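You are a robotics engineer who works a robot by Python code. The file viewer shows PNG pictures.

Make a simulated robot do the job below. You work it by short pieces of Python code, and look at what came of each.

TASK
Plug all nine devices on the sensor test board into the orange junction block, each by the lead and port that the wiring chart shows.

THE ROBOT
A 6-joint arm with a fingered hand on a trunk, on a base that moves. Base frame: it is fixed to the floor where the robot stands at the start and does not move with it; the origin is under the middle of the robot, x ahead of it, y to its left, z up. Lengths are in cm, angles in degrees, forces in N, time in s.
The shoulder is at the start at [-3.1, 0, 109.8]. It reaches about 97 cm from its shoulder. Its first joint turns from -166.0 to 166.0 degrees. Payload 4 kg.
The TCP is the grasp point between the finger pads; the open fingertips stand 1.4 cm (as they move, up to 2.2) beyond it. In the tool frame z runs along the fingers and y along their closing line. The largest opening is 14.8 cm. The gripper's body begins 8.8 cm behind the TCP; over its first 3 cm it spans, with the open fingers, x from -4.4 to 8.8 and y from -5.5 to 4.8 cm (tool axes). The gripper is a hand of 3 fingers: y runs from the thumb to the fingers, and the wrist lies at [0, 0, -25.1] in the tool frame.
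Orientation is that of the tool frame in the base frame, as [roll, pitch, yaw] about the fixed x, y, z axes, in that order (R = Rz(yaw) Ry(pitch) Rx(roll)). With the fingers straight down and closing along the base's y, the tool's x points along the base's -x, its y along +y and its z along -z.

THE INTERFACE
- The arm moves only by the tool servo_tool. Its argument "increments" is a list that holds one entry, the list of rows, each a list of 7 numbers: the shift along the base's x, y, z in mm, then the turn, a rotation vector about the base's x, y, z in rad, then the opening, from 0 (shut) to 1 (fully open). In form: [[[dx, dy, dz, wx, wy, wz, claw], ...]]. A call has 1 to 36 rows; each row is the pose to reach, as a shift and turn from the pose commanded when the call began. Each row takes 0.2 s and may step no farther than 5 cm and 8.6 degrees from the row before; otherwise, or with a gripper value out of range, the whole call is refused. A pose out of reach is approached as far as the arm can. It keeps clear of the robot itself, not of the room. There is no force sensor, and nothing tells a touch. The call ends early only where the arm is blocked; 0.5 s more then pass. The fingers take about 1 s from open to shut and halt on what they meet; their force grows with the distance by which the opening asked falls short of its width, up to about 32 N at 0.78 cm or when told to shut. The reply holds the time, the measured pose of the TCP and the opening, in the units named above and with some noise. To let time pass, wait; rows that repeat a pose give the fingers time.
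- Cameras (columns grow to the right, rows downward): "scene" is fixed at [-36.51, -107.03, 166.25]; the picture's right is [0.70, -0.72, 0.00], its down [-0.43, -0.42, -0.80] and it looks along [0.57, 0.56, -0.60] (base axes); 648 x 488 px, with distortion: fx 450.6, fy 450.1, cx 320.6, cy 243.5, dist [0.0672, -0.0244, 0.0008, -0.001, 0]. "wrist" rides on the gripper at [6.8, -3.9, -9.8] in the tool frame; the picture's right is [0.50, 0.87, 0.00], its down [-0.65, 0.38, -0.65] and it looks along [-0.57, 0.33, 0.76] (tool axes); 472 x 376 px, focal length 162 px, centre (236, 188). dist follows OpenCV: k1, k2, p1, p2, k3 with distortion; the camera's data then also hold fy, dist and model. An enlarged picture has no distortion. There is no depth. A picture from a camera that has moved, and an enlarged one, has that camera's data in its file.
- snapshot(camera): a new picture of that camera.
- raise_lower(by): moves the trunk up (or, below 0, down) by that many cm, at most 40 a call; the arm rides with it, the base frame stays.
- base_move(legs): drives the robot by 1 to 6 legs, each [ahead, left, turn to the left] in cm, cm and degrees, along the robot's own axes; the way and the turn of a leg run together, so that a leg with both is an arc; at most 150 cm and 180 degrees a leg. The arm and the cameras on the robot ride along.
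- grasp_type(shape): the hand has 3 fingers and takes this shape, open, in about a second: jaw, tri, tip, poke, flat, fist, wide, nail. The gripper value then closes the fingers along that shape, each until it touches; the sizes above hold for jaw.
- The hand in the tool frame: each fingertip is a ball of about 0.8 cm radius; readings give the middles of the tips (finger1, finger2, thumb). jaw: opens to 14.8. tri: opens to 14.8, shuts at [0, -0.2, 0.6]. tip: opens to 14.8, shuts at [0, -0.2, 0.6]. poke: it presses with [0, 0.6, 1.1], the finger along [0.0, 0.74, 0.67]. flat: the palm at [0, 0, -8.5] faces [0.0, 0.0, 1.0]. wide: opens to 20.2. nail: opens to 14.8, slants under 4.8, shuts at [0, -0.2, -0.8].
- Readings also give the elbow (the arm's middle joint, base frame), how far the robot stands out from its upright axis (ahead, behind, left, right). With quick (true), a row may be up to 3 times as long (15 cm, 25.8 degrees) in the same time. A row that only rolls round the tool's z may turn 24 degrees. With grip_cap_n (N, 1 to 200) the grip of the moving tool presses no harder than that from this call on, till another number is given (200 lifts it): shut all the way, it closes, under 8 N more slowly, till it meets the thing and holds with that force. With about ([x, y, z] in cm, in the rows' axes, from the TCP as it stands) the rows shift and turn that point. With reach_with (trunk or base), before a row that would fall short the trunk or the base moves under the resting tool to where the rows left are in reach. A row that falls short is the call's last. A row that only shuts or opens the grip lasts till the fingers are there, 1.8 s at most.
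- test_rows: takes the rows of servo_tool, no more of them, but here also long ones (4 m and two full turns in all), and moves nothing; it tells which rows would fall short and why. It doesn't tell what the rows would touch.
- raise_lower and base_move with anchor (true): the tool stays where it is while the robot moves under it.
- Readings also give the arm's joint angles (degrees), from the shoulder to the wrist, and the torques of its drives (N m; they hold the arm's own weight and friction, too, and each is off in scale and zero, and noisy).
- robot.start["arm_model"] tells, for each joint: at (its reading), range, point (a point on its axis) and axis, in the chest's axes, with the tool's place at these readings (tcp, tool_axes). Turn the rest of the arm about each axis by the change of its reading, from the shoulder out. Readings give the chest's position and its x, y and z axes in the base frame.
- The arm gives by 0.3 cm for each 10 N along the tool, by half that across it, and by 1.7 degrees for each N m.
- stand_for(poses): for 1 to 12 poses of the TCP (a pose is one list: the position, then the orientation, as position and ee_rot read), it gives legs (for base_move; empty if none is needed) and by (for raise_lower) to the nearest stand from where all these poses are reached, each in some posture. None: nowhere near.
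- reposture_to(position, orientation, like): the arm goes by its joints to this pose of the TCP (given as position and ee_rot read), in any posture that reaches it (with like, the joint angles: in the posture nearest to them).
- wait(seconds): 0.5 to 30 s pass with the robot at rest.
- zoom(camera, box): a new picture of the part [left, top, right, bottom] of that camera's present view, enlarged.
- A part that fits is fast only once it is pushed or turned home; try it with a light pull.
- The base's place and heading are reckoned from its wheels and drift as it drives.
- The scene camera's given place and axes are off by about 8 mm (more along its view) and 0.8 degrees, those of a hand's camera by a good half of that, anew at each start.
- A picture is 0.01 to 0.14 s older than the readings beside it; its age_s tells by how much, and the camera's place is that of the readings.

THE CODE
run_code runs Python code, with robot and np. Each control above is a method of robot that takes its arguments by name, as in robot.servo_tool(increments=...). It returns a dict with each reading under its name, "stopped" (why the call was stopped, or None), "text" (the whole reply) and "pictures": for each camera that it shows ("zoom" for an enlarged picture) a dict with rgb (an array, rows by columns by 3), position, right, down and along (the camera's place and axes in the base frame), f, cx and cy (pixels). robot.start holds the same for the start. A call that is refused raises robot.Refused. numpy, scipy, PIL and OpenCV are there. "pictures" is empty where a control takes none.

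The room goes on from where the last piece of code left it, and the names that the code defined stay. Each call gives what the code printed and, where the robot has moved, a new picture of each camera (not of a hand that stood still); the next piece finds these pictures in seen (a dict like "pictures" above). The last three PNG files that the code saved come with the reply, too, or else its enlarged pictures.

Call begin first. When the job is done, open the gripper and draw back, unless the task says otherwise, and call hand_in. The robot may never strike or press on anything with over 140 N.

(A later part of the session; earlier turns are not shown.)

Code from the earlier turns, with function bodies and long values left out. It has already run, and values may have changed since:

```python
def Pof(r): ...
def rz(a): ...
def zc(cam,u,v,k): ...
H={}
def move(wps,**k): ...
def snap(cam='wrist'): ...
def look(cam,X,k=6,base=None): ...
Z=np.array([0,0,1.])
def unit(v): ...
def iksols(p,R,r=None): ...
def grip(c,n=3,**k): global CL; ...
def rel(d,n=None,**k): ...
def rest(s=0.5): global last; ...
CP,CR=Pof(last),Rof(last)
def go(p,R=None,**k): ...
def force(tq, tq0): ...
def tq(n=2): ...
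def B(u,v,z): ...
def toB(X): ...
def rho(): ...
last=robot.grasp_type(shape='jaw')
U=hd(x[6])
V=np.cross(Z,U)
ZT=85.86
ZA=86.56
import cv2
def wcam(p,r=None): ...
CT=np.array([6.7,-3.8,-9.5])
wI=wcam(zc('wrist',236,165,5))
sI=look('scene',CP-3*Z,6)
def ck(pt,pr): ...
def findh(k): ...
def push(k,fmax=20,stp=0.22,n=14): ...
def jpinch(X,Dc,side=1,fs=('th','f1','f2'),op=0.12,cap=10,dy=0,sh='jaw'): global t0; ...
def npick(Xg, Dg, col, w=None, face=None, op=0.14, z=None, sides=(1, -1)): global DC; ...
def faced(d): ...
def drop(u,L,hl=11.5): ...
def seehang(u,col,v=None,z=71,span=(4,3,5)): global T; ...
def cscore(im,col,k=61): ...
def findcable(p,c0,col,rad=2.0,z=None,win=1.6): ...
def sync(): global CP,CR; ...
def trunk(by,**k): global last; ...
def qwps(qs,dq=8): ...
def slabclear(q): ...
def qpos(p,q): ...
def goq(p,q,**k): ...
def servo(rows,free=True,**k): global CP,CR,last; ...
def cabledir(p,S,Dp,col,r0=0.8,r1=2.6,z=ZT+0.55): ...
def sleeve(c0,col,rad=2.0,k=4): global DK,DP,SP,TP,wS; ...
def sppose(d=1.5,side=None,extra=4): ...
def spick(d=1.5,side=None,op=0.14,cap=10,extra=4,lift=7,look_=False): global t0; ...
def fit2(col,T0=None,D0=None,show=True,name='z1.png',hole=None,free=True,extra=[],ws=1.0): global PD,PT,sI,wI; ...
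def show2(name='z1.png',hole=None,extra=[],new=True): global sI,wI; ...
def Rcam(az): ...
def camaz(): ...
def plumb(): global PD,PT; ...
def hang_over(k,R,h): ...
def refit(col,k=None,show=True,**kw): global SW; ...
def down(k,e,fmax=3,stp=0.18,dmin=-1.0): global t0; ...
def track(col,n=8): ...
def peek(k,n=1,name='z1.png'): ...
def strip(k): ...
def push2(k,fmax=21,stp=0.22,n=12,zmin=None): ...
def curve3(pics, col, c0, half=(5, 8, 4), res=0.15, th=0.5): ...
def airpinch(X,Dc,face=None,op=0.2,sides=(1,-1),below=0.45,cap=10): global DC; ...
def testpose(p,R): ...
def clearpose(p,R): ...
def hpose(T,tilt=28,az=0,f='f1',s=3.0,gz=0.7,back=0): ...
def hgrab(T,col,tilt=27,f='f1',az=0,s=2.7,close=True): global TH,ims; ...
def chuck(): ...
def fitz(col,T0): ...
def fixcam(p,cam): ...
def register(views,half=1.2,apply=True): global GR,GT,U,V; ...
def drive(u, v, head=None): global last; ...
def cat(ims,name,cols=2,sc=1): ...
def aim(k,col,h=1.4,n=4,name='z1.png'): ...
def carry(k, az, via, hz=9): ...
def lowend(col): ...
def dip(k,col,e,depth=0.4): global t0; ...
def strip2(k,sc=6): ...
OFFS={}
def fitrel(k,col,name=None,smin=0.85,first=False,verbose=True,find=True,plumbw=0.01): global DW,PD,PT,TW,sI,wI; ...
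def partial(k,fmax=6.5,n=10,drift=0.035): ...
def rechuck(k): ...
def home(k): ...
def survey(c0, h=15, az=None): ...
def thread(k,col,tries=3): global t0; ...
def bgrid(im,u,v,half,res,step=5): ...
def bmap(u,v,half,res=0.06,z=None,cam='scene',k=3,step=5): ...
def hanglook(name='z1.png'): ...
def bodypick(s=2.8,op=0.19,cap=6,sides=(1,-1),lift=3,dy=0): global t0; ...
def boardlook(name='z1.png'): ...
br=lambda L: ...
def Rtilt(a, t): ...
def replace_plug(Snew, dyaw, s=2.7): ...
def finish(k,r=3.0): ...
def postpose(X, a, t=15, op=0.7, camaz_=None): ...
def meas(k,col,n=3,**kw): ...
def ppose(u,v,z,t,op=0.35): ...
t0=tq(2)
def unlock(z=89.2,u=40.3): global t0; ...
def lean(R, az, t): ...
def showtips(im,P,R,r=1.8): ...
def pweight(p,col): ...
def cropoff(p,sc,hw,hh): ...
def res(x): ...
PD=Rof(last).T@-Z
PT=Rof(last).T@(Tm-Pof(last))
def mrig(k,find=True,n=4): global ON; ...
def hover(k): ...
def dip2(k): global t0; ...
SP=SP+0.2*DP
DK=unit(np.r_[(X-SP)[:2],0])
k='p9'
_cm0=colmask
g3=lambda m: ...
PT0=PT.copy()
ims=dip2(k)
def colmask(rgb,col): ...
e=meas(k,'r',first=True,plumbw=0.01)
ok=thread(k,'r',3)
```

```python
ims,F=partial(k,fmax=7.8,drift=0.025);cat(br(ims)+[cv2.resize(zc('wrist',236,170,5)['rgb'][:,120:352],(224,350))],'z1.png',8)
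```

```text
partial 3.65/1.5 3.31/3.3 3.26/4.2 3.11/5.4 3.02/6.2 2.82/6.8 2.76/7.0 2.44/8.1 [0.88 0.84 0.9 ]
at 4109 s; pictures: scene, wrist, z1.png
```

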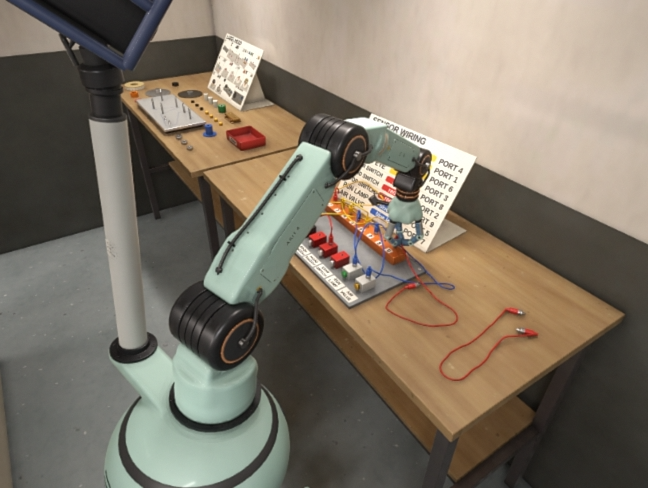

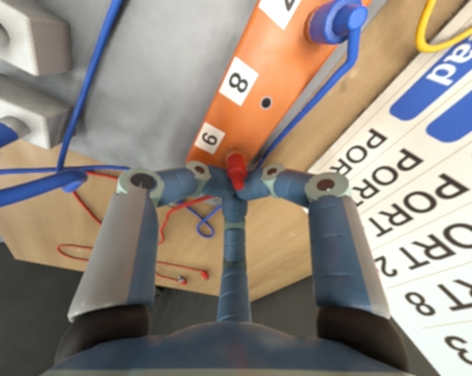

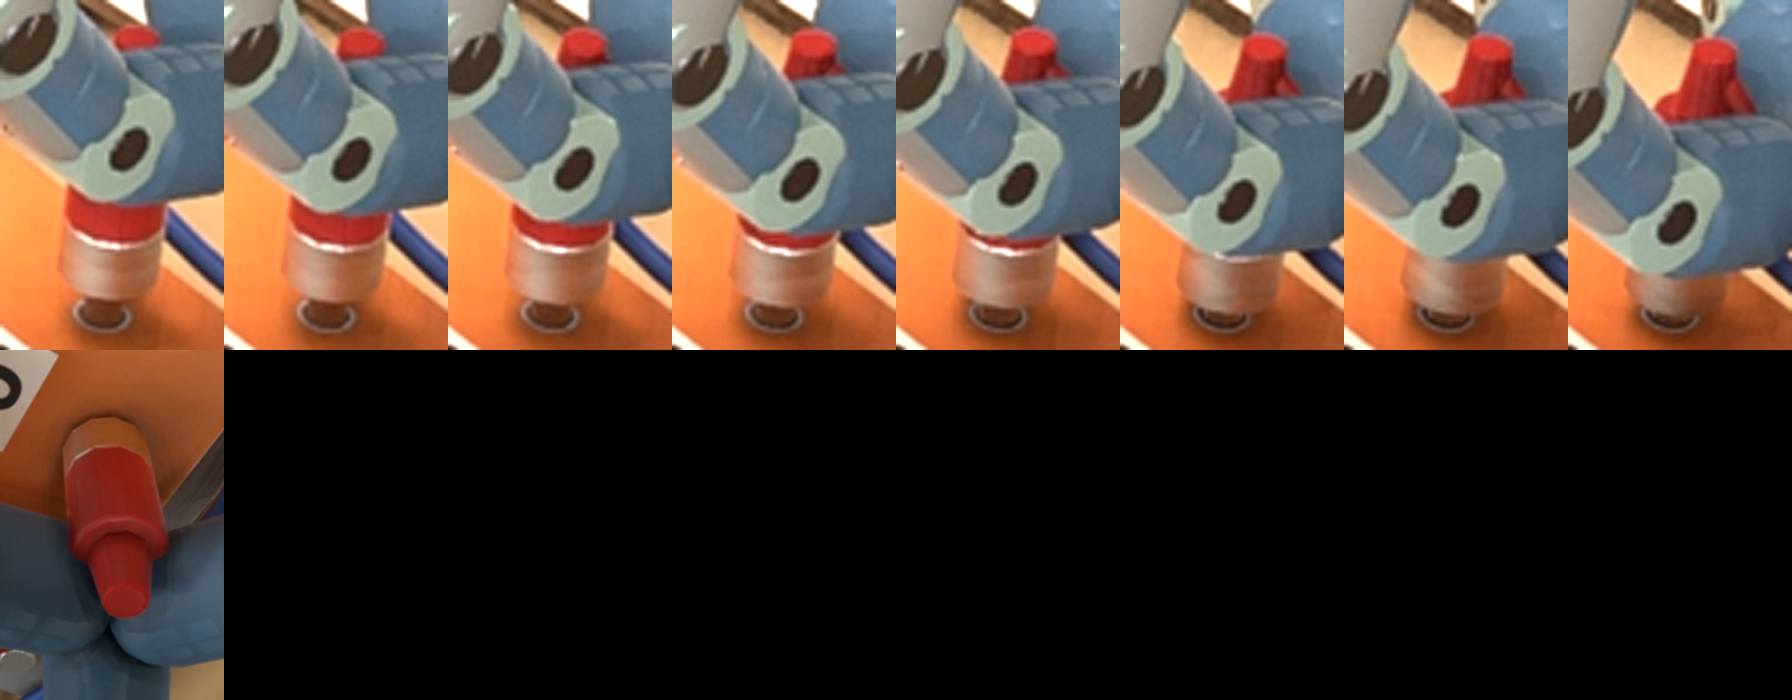

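```python
WR=unit(np.r_[(CR@np.array([0.5,0.87,0]))[:2],0]);out=unit(np.r_[(CR@CT)[:2],0]);ims=[]
for i in range(3):
    rel(-0.11*WR+0.04*out-0.04*Z,free=False);F=force(tq(2),t0);print(Pof(last)[2]-H[k][2],F);ims+=[strip(k),cv2.resize(zc('wrist',236,170,5)['rgb'][:,120:352],(224,350))]
cat(br(ims),'z1.png',8)
```

```text
2.4075998039381687 [ 0.48 -0.79  6.59]
2.287599803938164 [ 0.6  -1.28  7.  ]
2.3675998039381625 [ 0.57 -1.04  6.38]
at 4113 s; pictures: scene, wrist, z1.png
```

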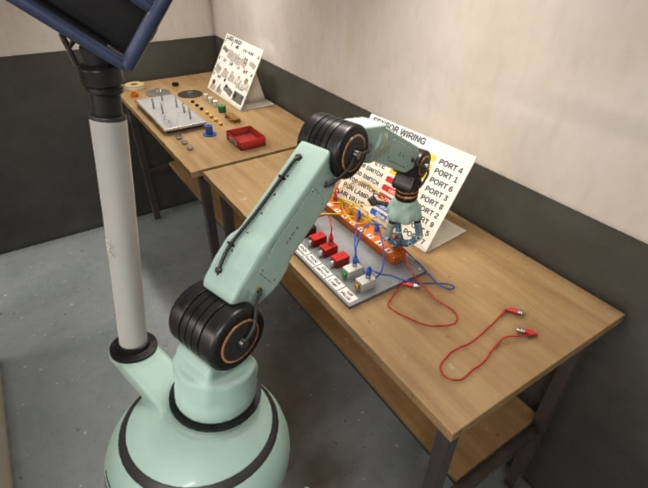

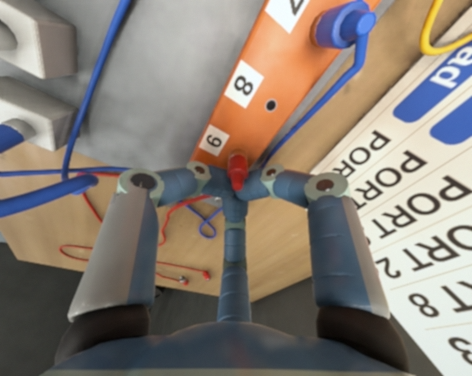

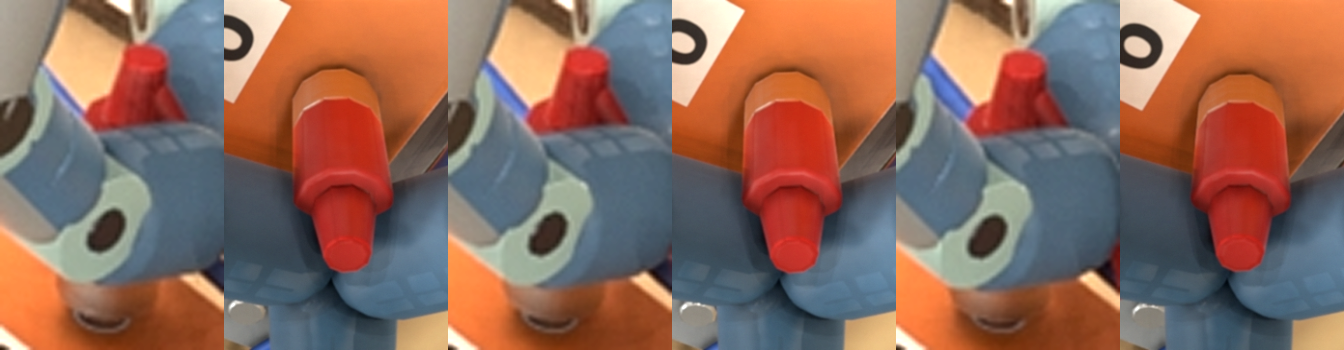

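```python
ims=rechuck(k);cat(br(ims),'z1.png',2,1.5)
```

```text
at 4118 s; pictures: scene, wrist, z1.png
```

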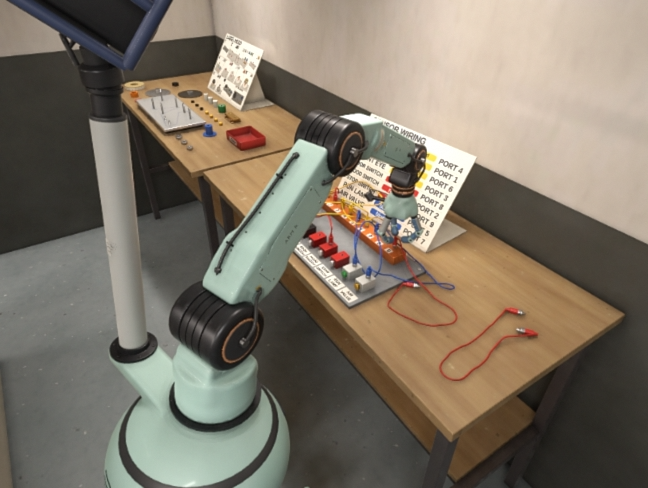

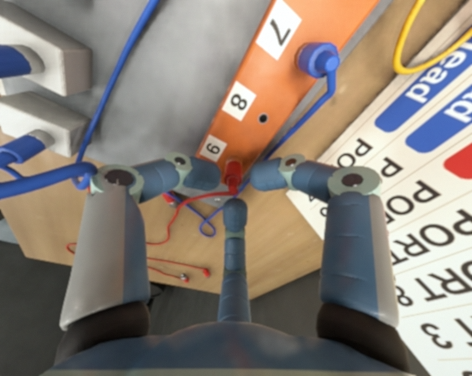

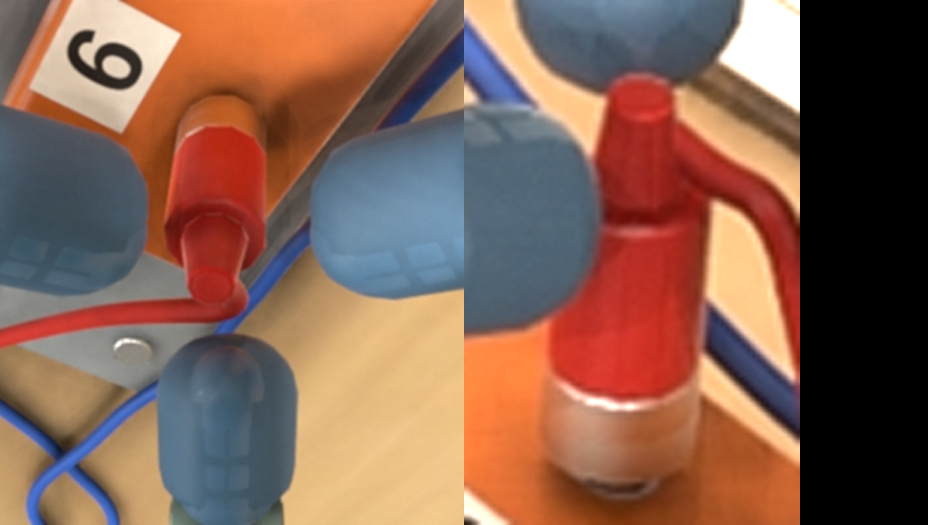

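```python
rel(-0.1*WR,free=False);print(finish(k,3.0))
```

```text
chuck [1.24 1.16 1.21]
push2 3.19/4.1 3.18/9.7 3.30/13.1 2.87/9.7 2.85/12.6 2.83/17.0 2.63/20.3 2.59/24.4 [-1.37  3.36 24.36] [1.24 1.13 1.16]
pull 92.61/16.4 92.64/9.9 92.67/4.1 92.80/0.4 92.82/-2.0 92.79/-3.9 FAST
DONE p9 [-0.34  0.18  0.96]
True
at 4139 s; pictures: scene, wrist, z1.png
```

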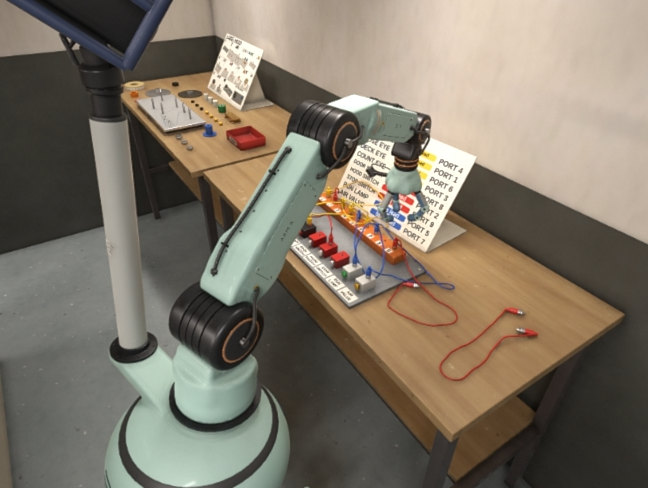

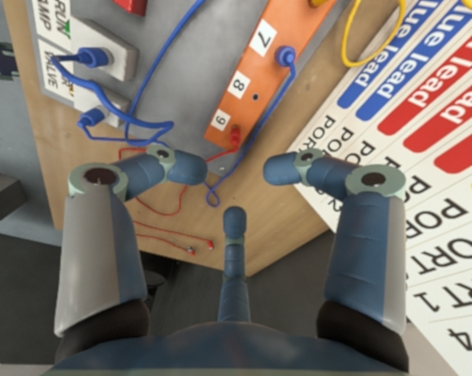

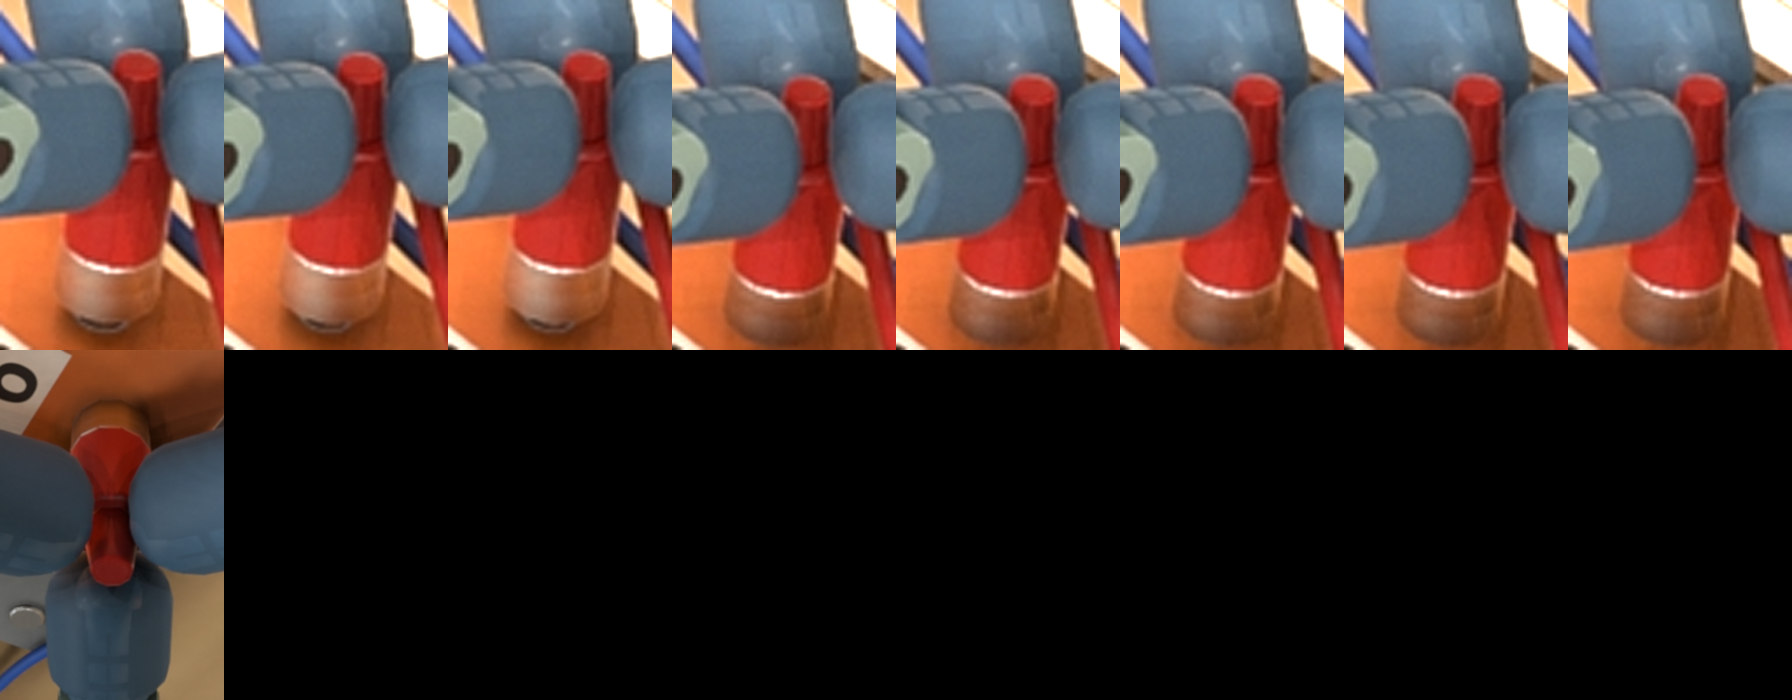

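```python
go(B(44,-2,108),step=1.5);survey(B(51,-8,0),15)
a=bmap(52,-7,14,0.035,cam='wrist');b=look('scene',B(48,-6,88),4)['rgb'];cat([a,b],'z1.png',2,1.0)
```

```text
at 4143 s; pictures: scene, wrist, z1.png
```

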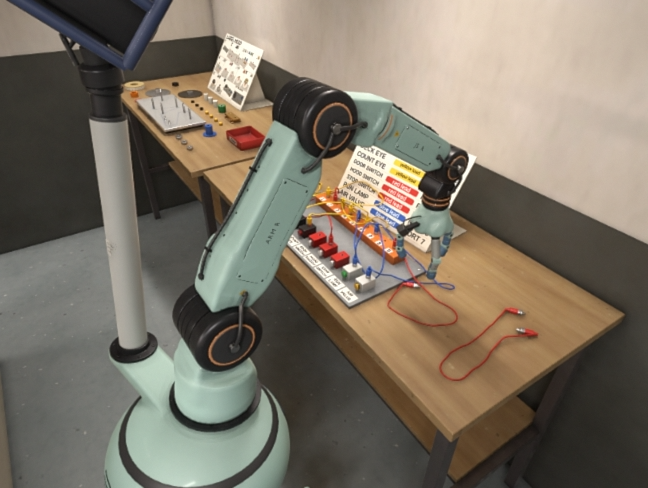

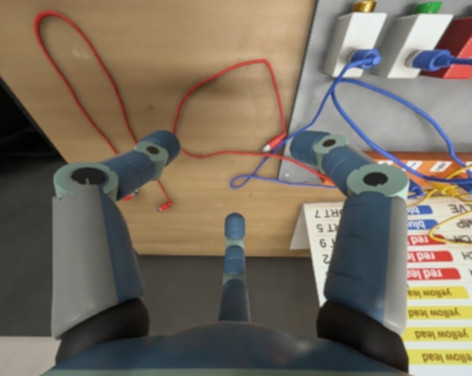

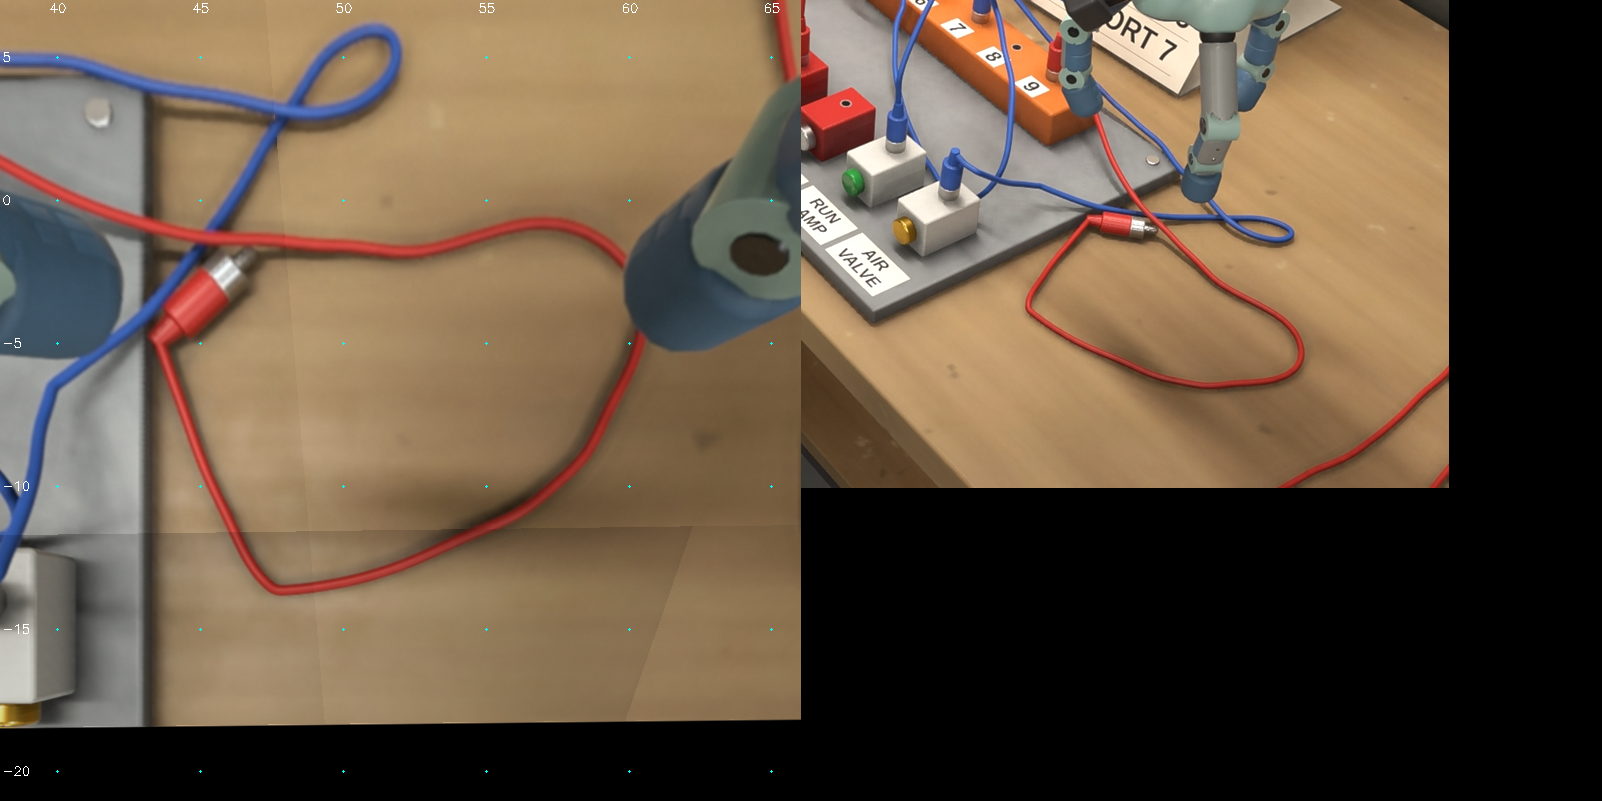

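```python
X=B(51,-13.1,ZT+0.2);Dg=-0.95*U-0.3*V;X=npick(X,Dg,'r',w=wcam(look('wrist',X,3)),face=Dg,op=0.13);print(toB(X),rho())
Rs=CR.copy();move([(B(55,-15.5,89),Rs),(B(59.5,-17,88),Rs)],step=0.8,free=False);rest()
a=look('scene',B(54,-8,88),3.5)['rgb'];b=snap()['rgb'];cat([a,b],'z1.png',2,1.4)
```

```text
cable [ 36.8  -64.65  86.06] [-0.05  1.    0.  ] sd 0.10 turn 1 (np.float64(44.04875870471851), -1, 'f1')
npinch f1 z 85.90 F 5.3 [0.91 0.92 0.9 ] 0.21
[ 50.99 -13.07  86.06] [0.81 0.97 0.8 ]
at 4159 s; pictures: scene, wrist, z1.png
```

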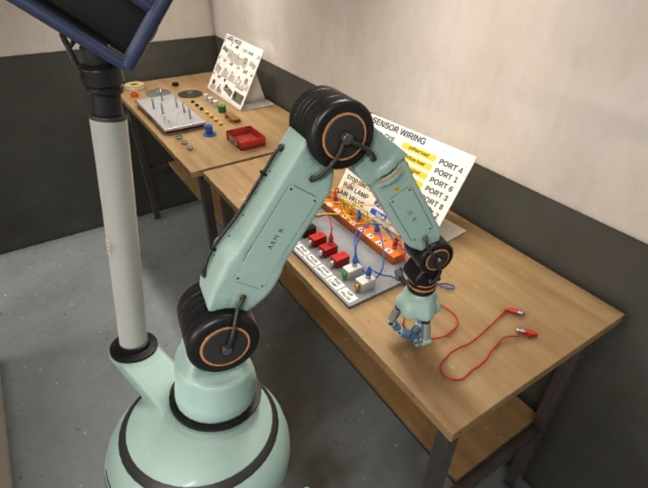

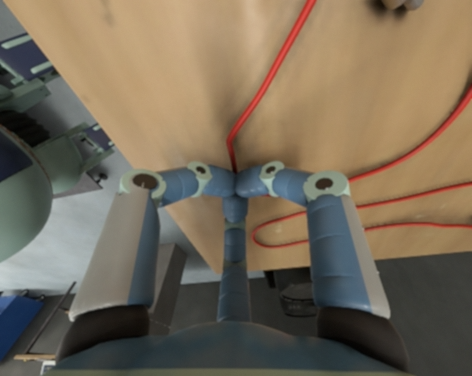

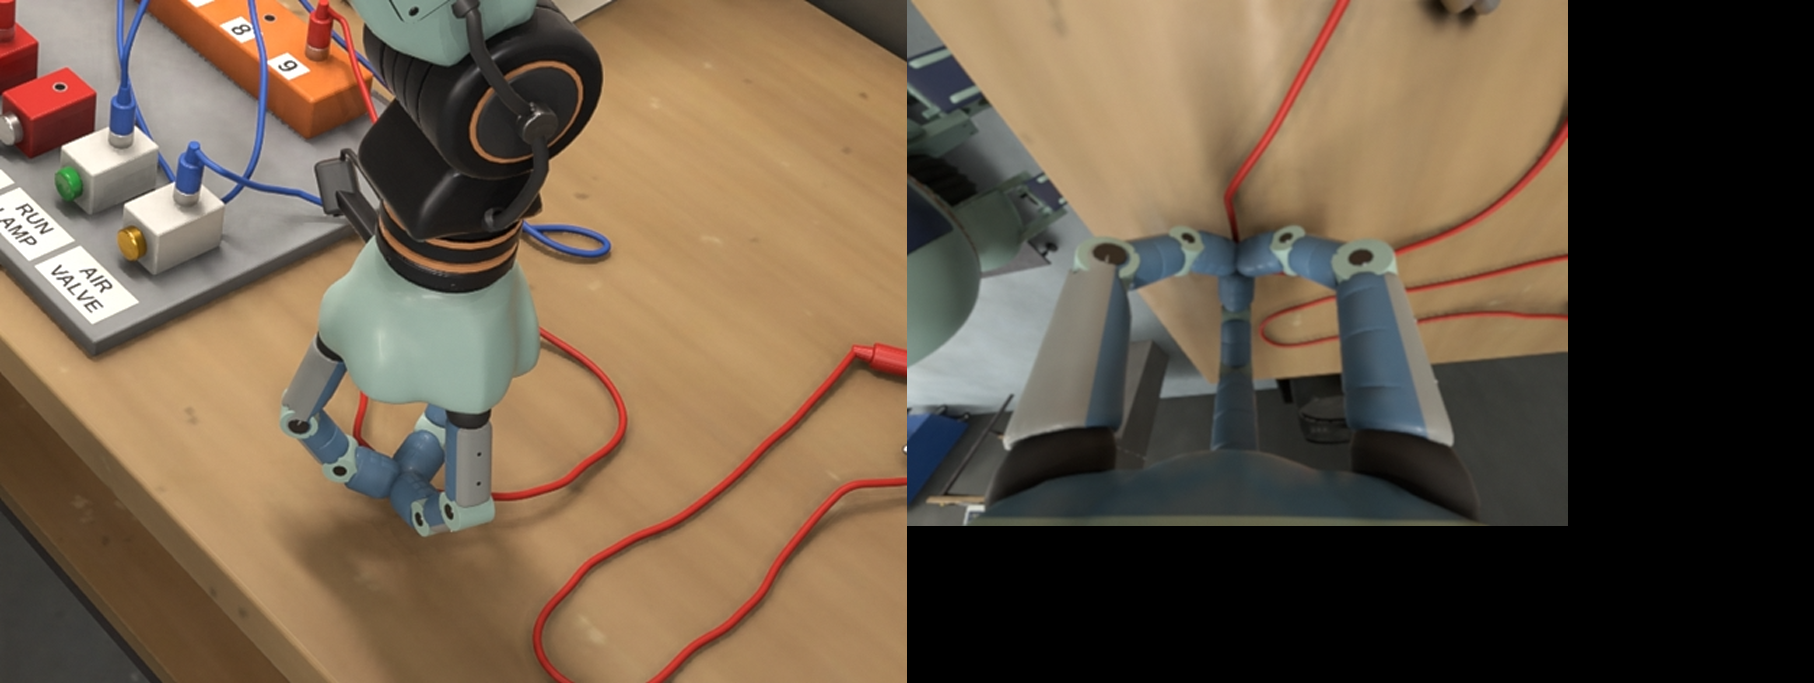

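```python
move([(B(63,-17,87.5),rz(-12)@Rs),(B(62.5,-17,86.6),rz(-8)@Rs)],step=0.6,astep=4,free=False);grip(0.16,n=3);rel([0,0,3],n=3,free=False);rel([0,0,6],n=3);rest()
survey(B(53,-10,0),14)
a=bmap(55,-9,14,0.035,cam='wrist');b=look('scene',B(52,-8,88),4)['rgb'];cat([a,b],'z1.png',2,1.0)
```

```text
at 4171 s; pictures: scene, wrist, z1.png
```

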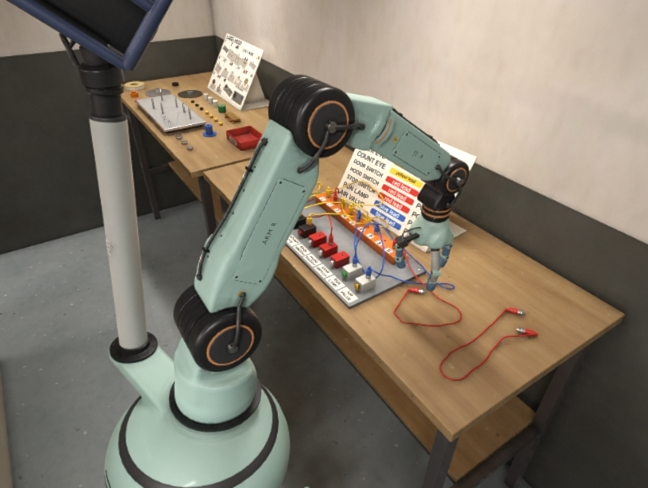

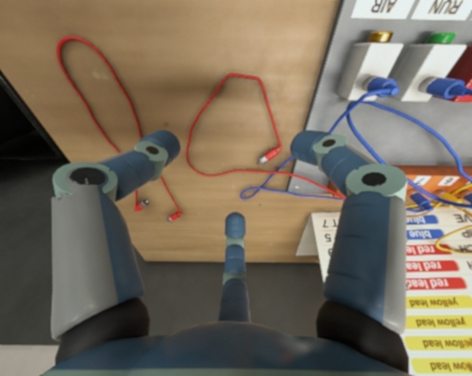

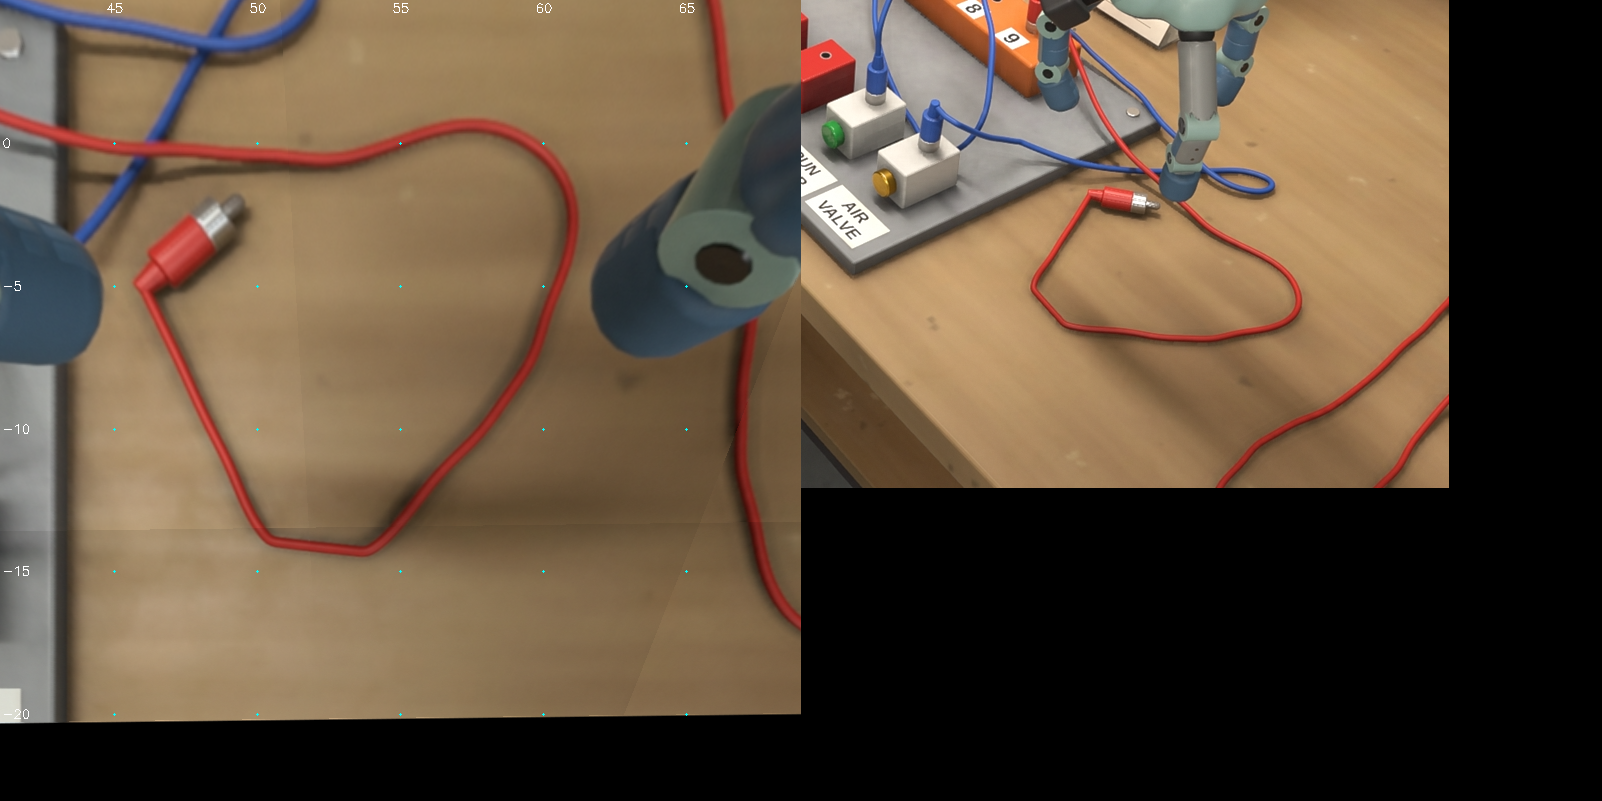

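```python
survey(B(49,-7,0),13);im=sleeve(B(47.8,-3.4,0),'r');print(toB(SP))
X,Dc,sd=findcable(wS,SP+2.6*DK,'r',z=ZA-0.2,win=1.3);Dc*=np.sign(Dc@DK);print(toB(X),np.degrees(np.arctan2(Dc[1],Dc[0])),sd)
SP=SP+0.15*DP;DK=unit(np.r_[(X-SP)[:2],0]);print(np.degrees(np.arctan2(DK[1],DK[0])))
ims=[]
for side,ex in ((-1,4),(-1,-6),(-1,12)):
    P,R,ff=sppose(1.55,side,ex);print(side,ff,iksols(P,R),toB(P));ims.append(showtips(im.copy(),P,R))
cat(ims,'z1.png',3,1.3)
```

```text
plug tip [ 47.79 -65.63  86.56] dir -60 fit 0.94 cable dir -166 score 0.76 bend -74
[46.02 -5.32 86.56]
[47.26 -7.61 86.36] -168.0727580470886 0.10267866076729587
-167.62900646947838
-1 f1 [  6.53  32.3    0.    99.58   1.6   39.26 126.1 ] [46.53 -6.77 86.11]
-1 f1 [  6.51  32.36   0.    99.47   1.59  39.32 136.13] [46.51 -6.72 86.11]
-1 f1 [  6.55  32.26   0.    99.67   1.6   39.21 118.08] [46.56 -6.8  86.11]
at 4172 s; pictures: scene, wrist, z1.png
```

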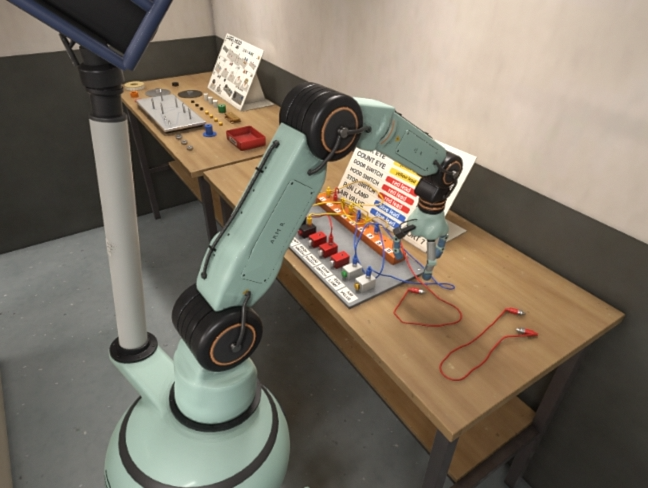

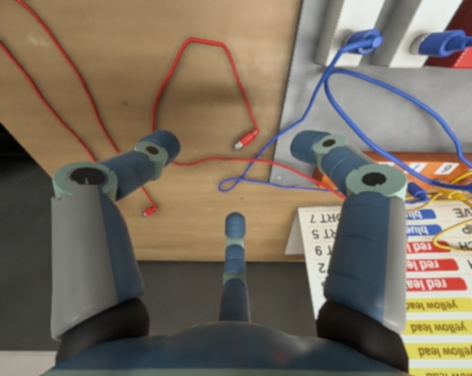

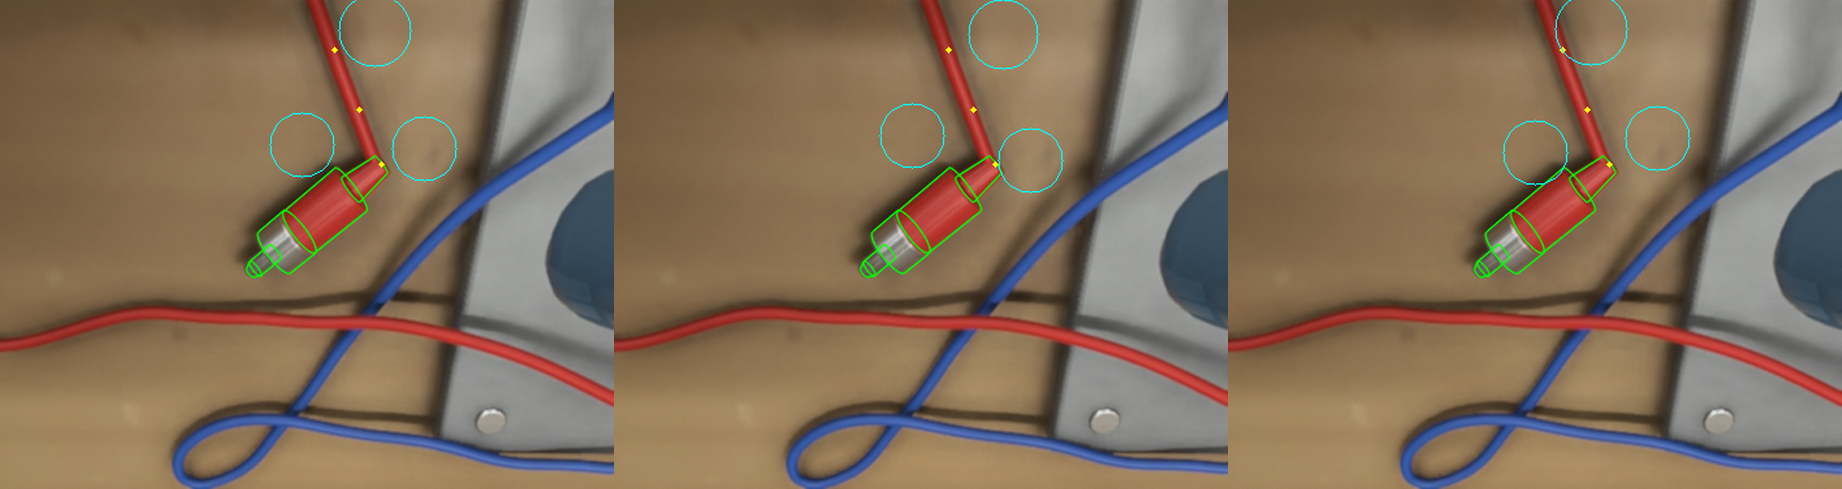

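```python
spick(1.55,-1,extra=0,lift=7);hanglook()
```

```text
spick f1 z 86.51 F 6.1 [0.89 0.73 0.73] [0.89 0.73 0.64] 0.0 [6.6, 25.0, 0.0, 98.0, 1.0, 48.0, 130.5]
at 4190 s; pictures: scene, wrist, z1.png
```

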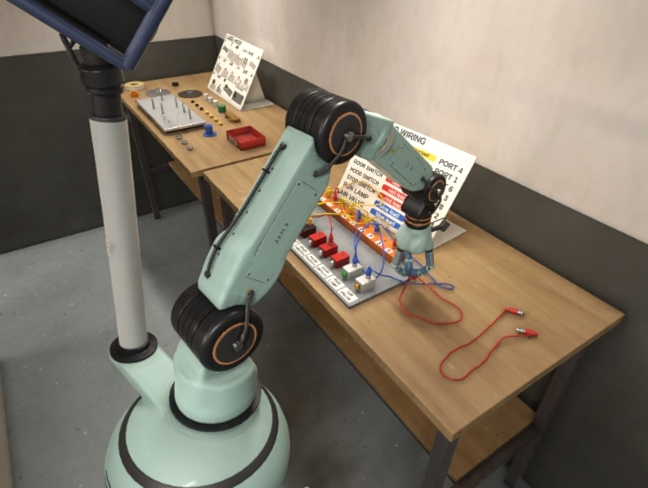

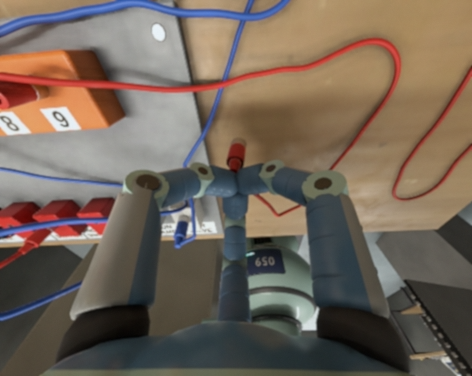

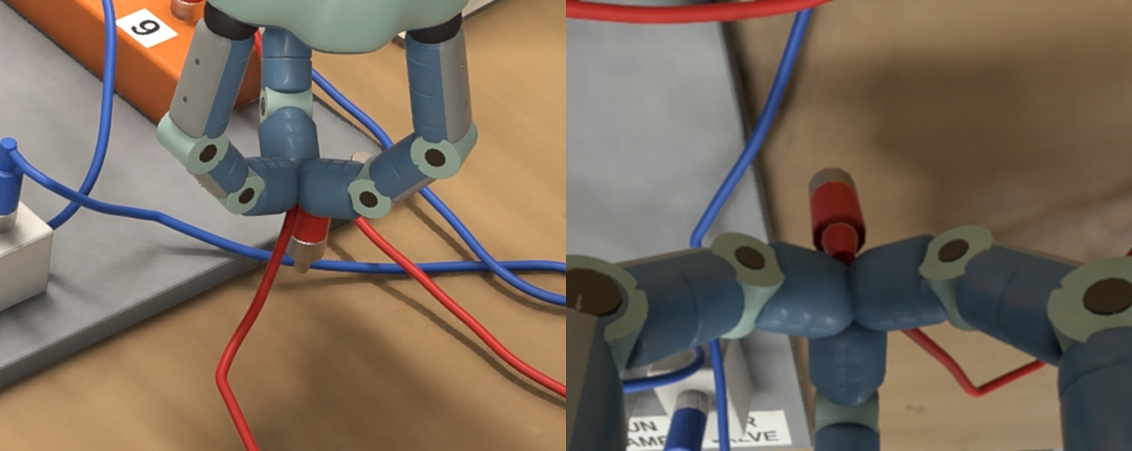

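```python
k='d7';SW=np.array([1.25,-0.85,-0.45]);R=Rcam(107);a0=camaz();d=(107-a0+180)%360-180;print(a0,d)
p0=CP.copy();p1=B(52,-9,93.5)
move([(p0+(p1-p0)*s,Rcam(a0+d*s)) for s in (0.25,0.5,0.75,1)],step=1.0,astep=6);rest(5);plumb();print(rho())
fit2('r',T0=np.array([1.3,-0.9,4.8]));hanglook('z2.png')
```

```text
-18.068652004797674 125.06865200479768
[0.93 0.67 0.64]
fit2 tip [ 0.69 -0.57  4.67] swivel [ 1.04 -0.68 -0.02] off plumb 4.2 [0.86 0.29]
at 4204 s; pictures: scene, wrist, z1.png, z2.png
```

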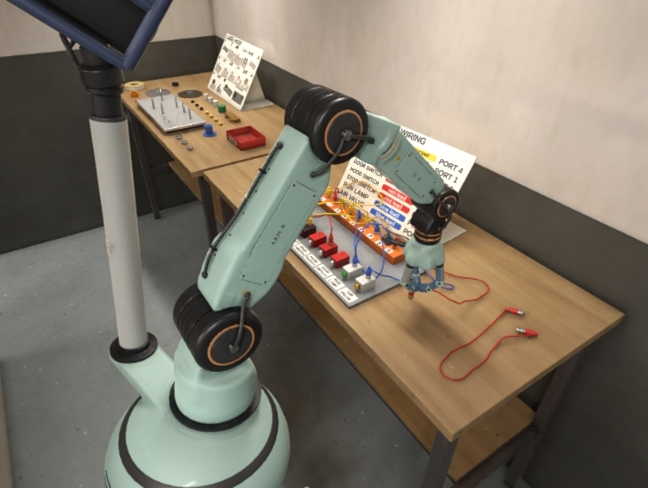

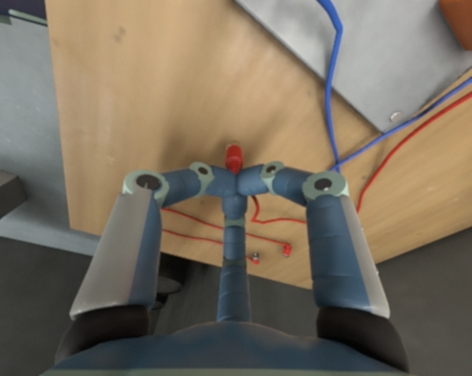

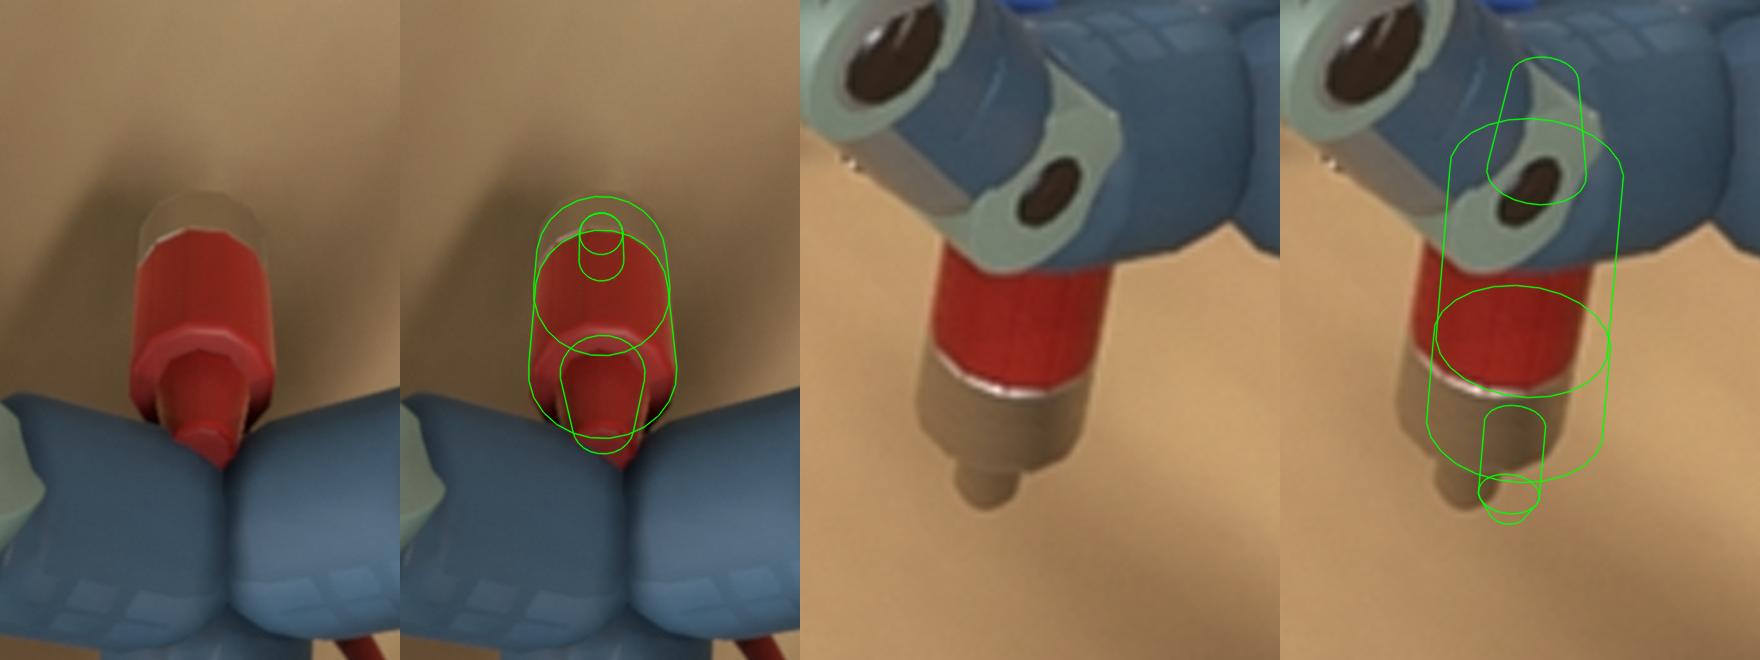

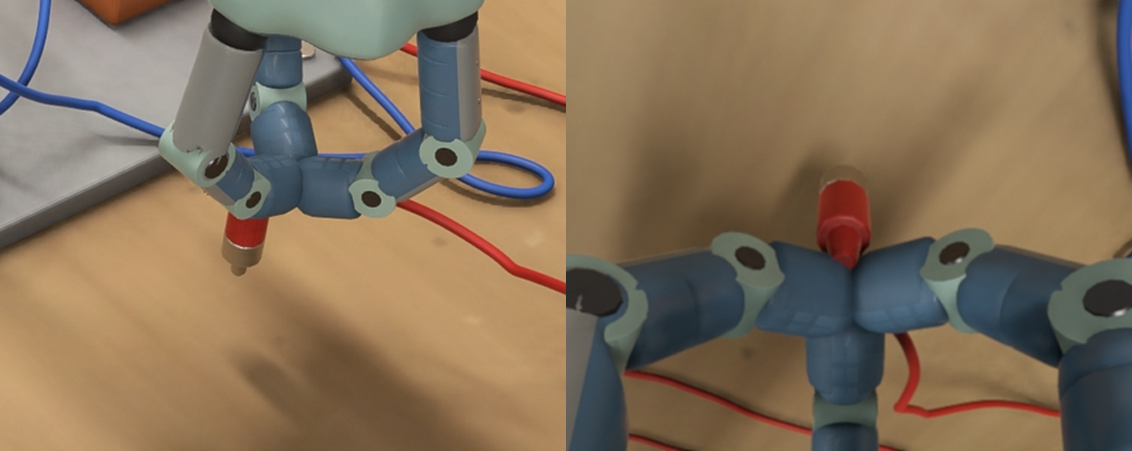

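```python
SW=np.array([1.1,-0.75,0.0])
move([(B(48,-6,102),R),(B(42,-4,109),R),(B(33,-4,110),R),(B(27,-7,108.5),R),(hang_over(k,R,8)-1.5*U+1.5*V,R)],step=1.2);rest(2)
a=look('scene',B(35,-6,96),3)['rgb'];b=snap()['rgb'];cat([a,b],'z1.png',2,1.4);print(rho())
```

```text
[0.93 0.67 0.64]
at 4216 s; pictures: scene, wrist, z1.png
```

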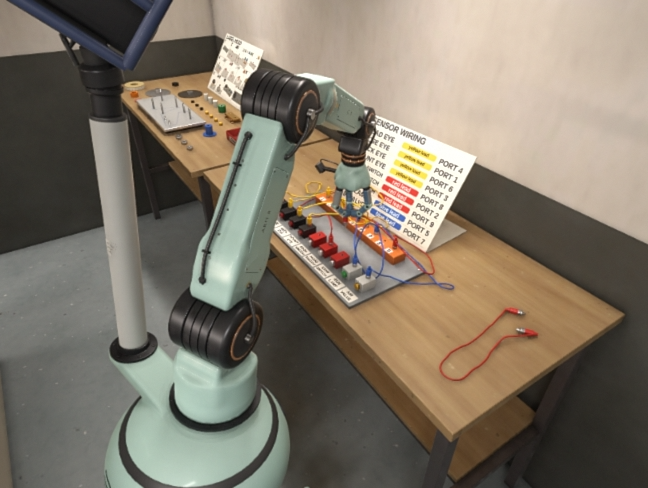

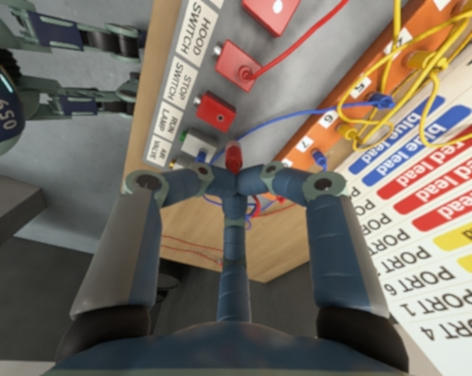

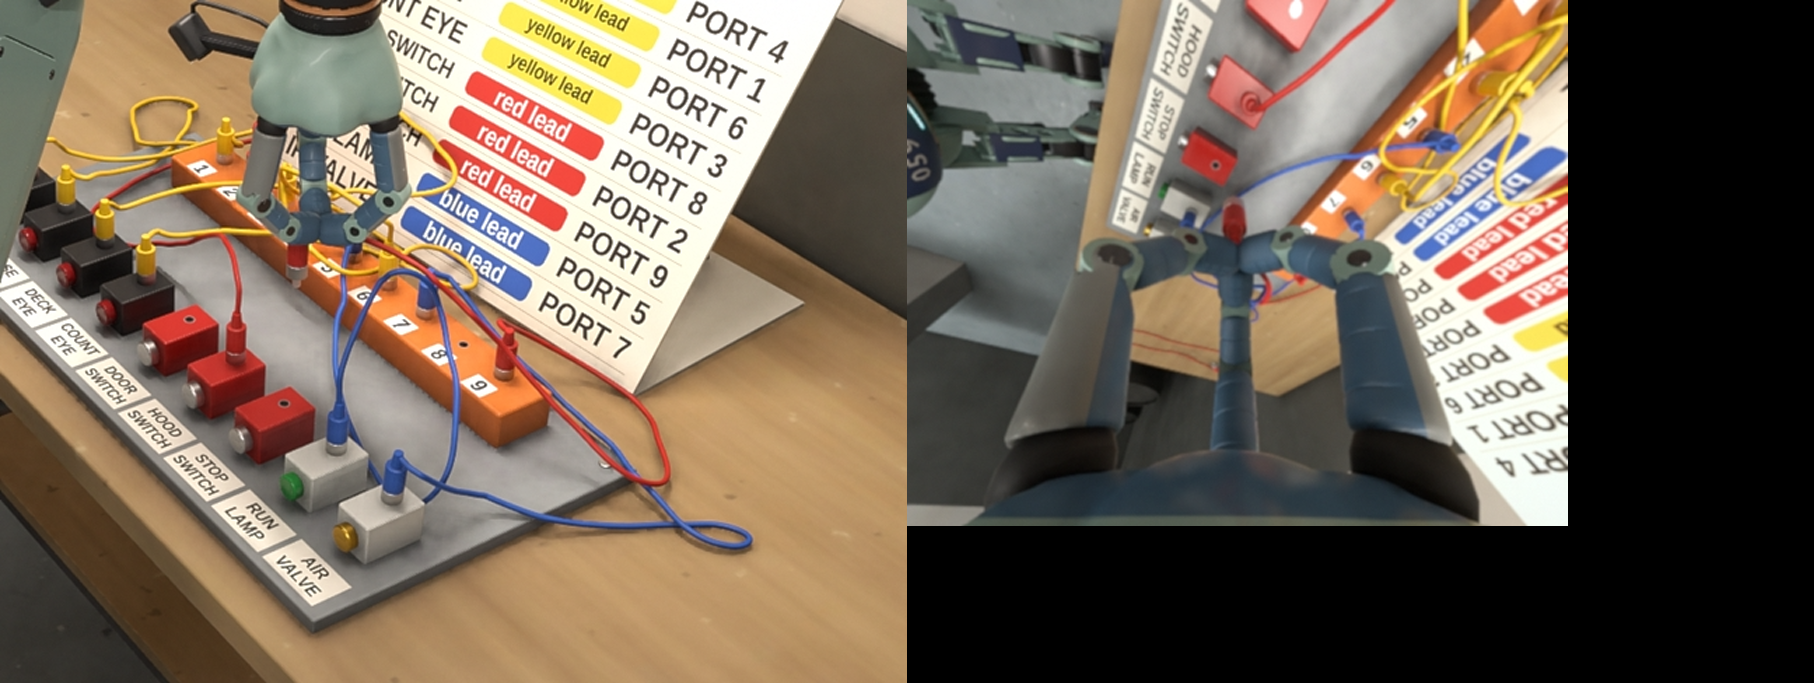

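```python
go(hang_over(k,R,4)-0.5*U+2.5*V,R,step=0.8);go(hang_over(k,R,1.6)+2.5*V,R,step=0.5);plumb();rest(6)
OFFS.pop((k,'w'),None);OFFS.pop((k,'s'),None)
e=meas(k,'r',first=True,plumbw=0.01);print(e,PT,PD,PT-4.7*PD,OFFS.get((k,'w')),OFFS.get((k,'s')),rho());show2('z1.png',H[k],[],False);boardlook('z2.png')
```

```text
tip-hole U 0.28 V 2.62 z 1.60 sd 0.02 lean [3.5 0.2]
[ 2.49 -0.86  1.6 ] [ 0.82 -0.76  4.69] [-0.05 -0.    1.  ] [ 1.07 -0.76 -0.  ] [array([ 0.12, -0.1 ,  0.  ]), array([ 0.12, -0.1 ,  0.  ]), array([ 0.12, -0.1 ,  0.  ])] [array([-0.02,  0.  ,  0.  ]), array([-0.02,  0.02,  0.  ]), array([-0.02,  0.  ,  0.  ])] [0.93 0.67 0.64]
at 4226 s; pictures: scene, wrist, z1.png, z2.png
```

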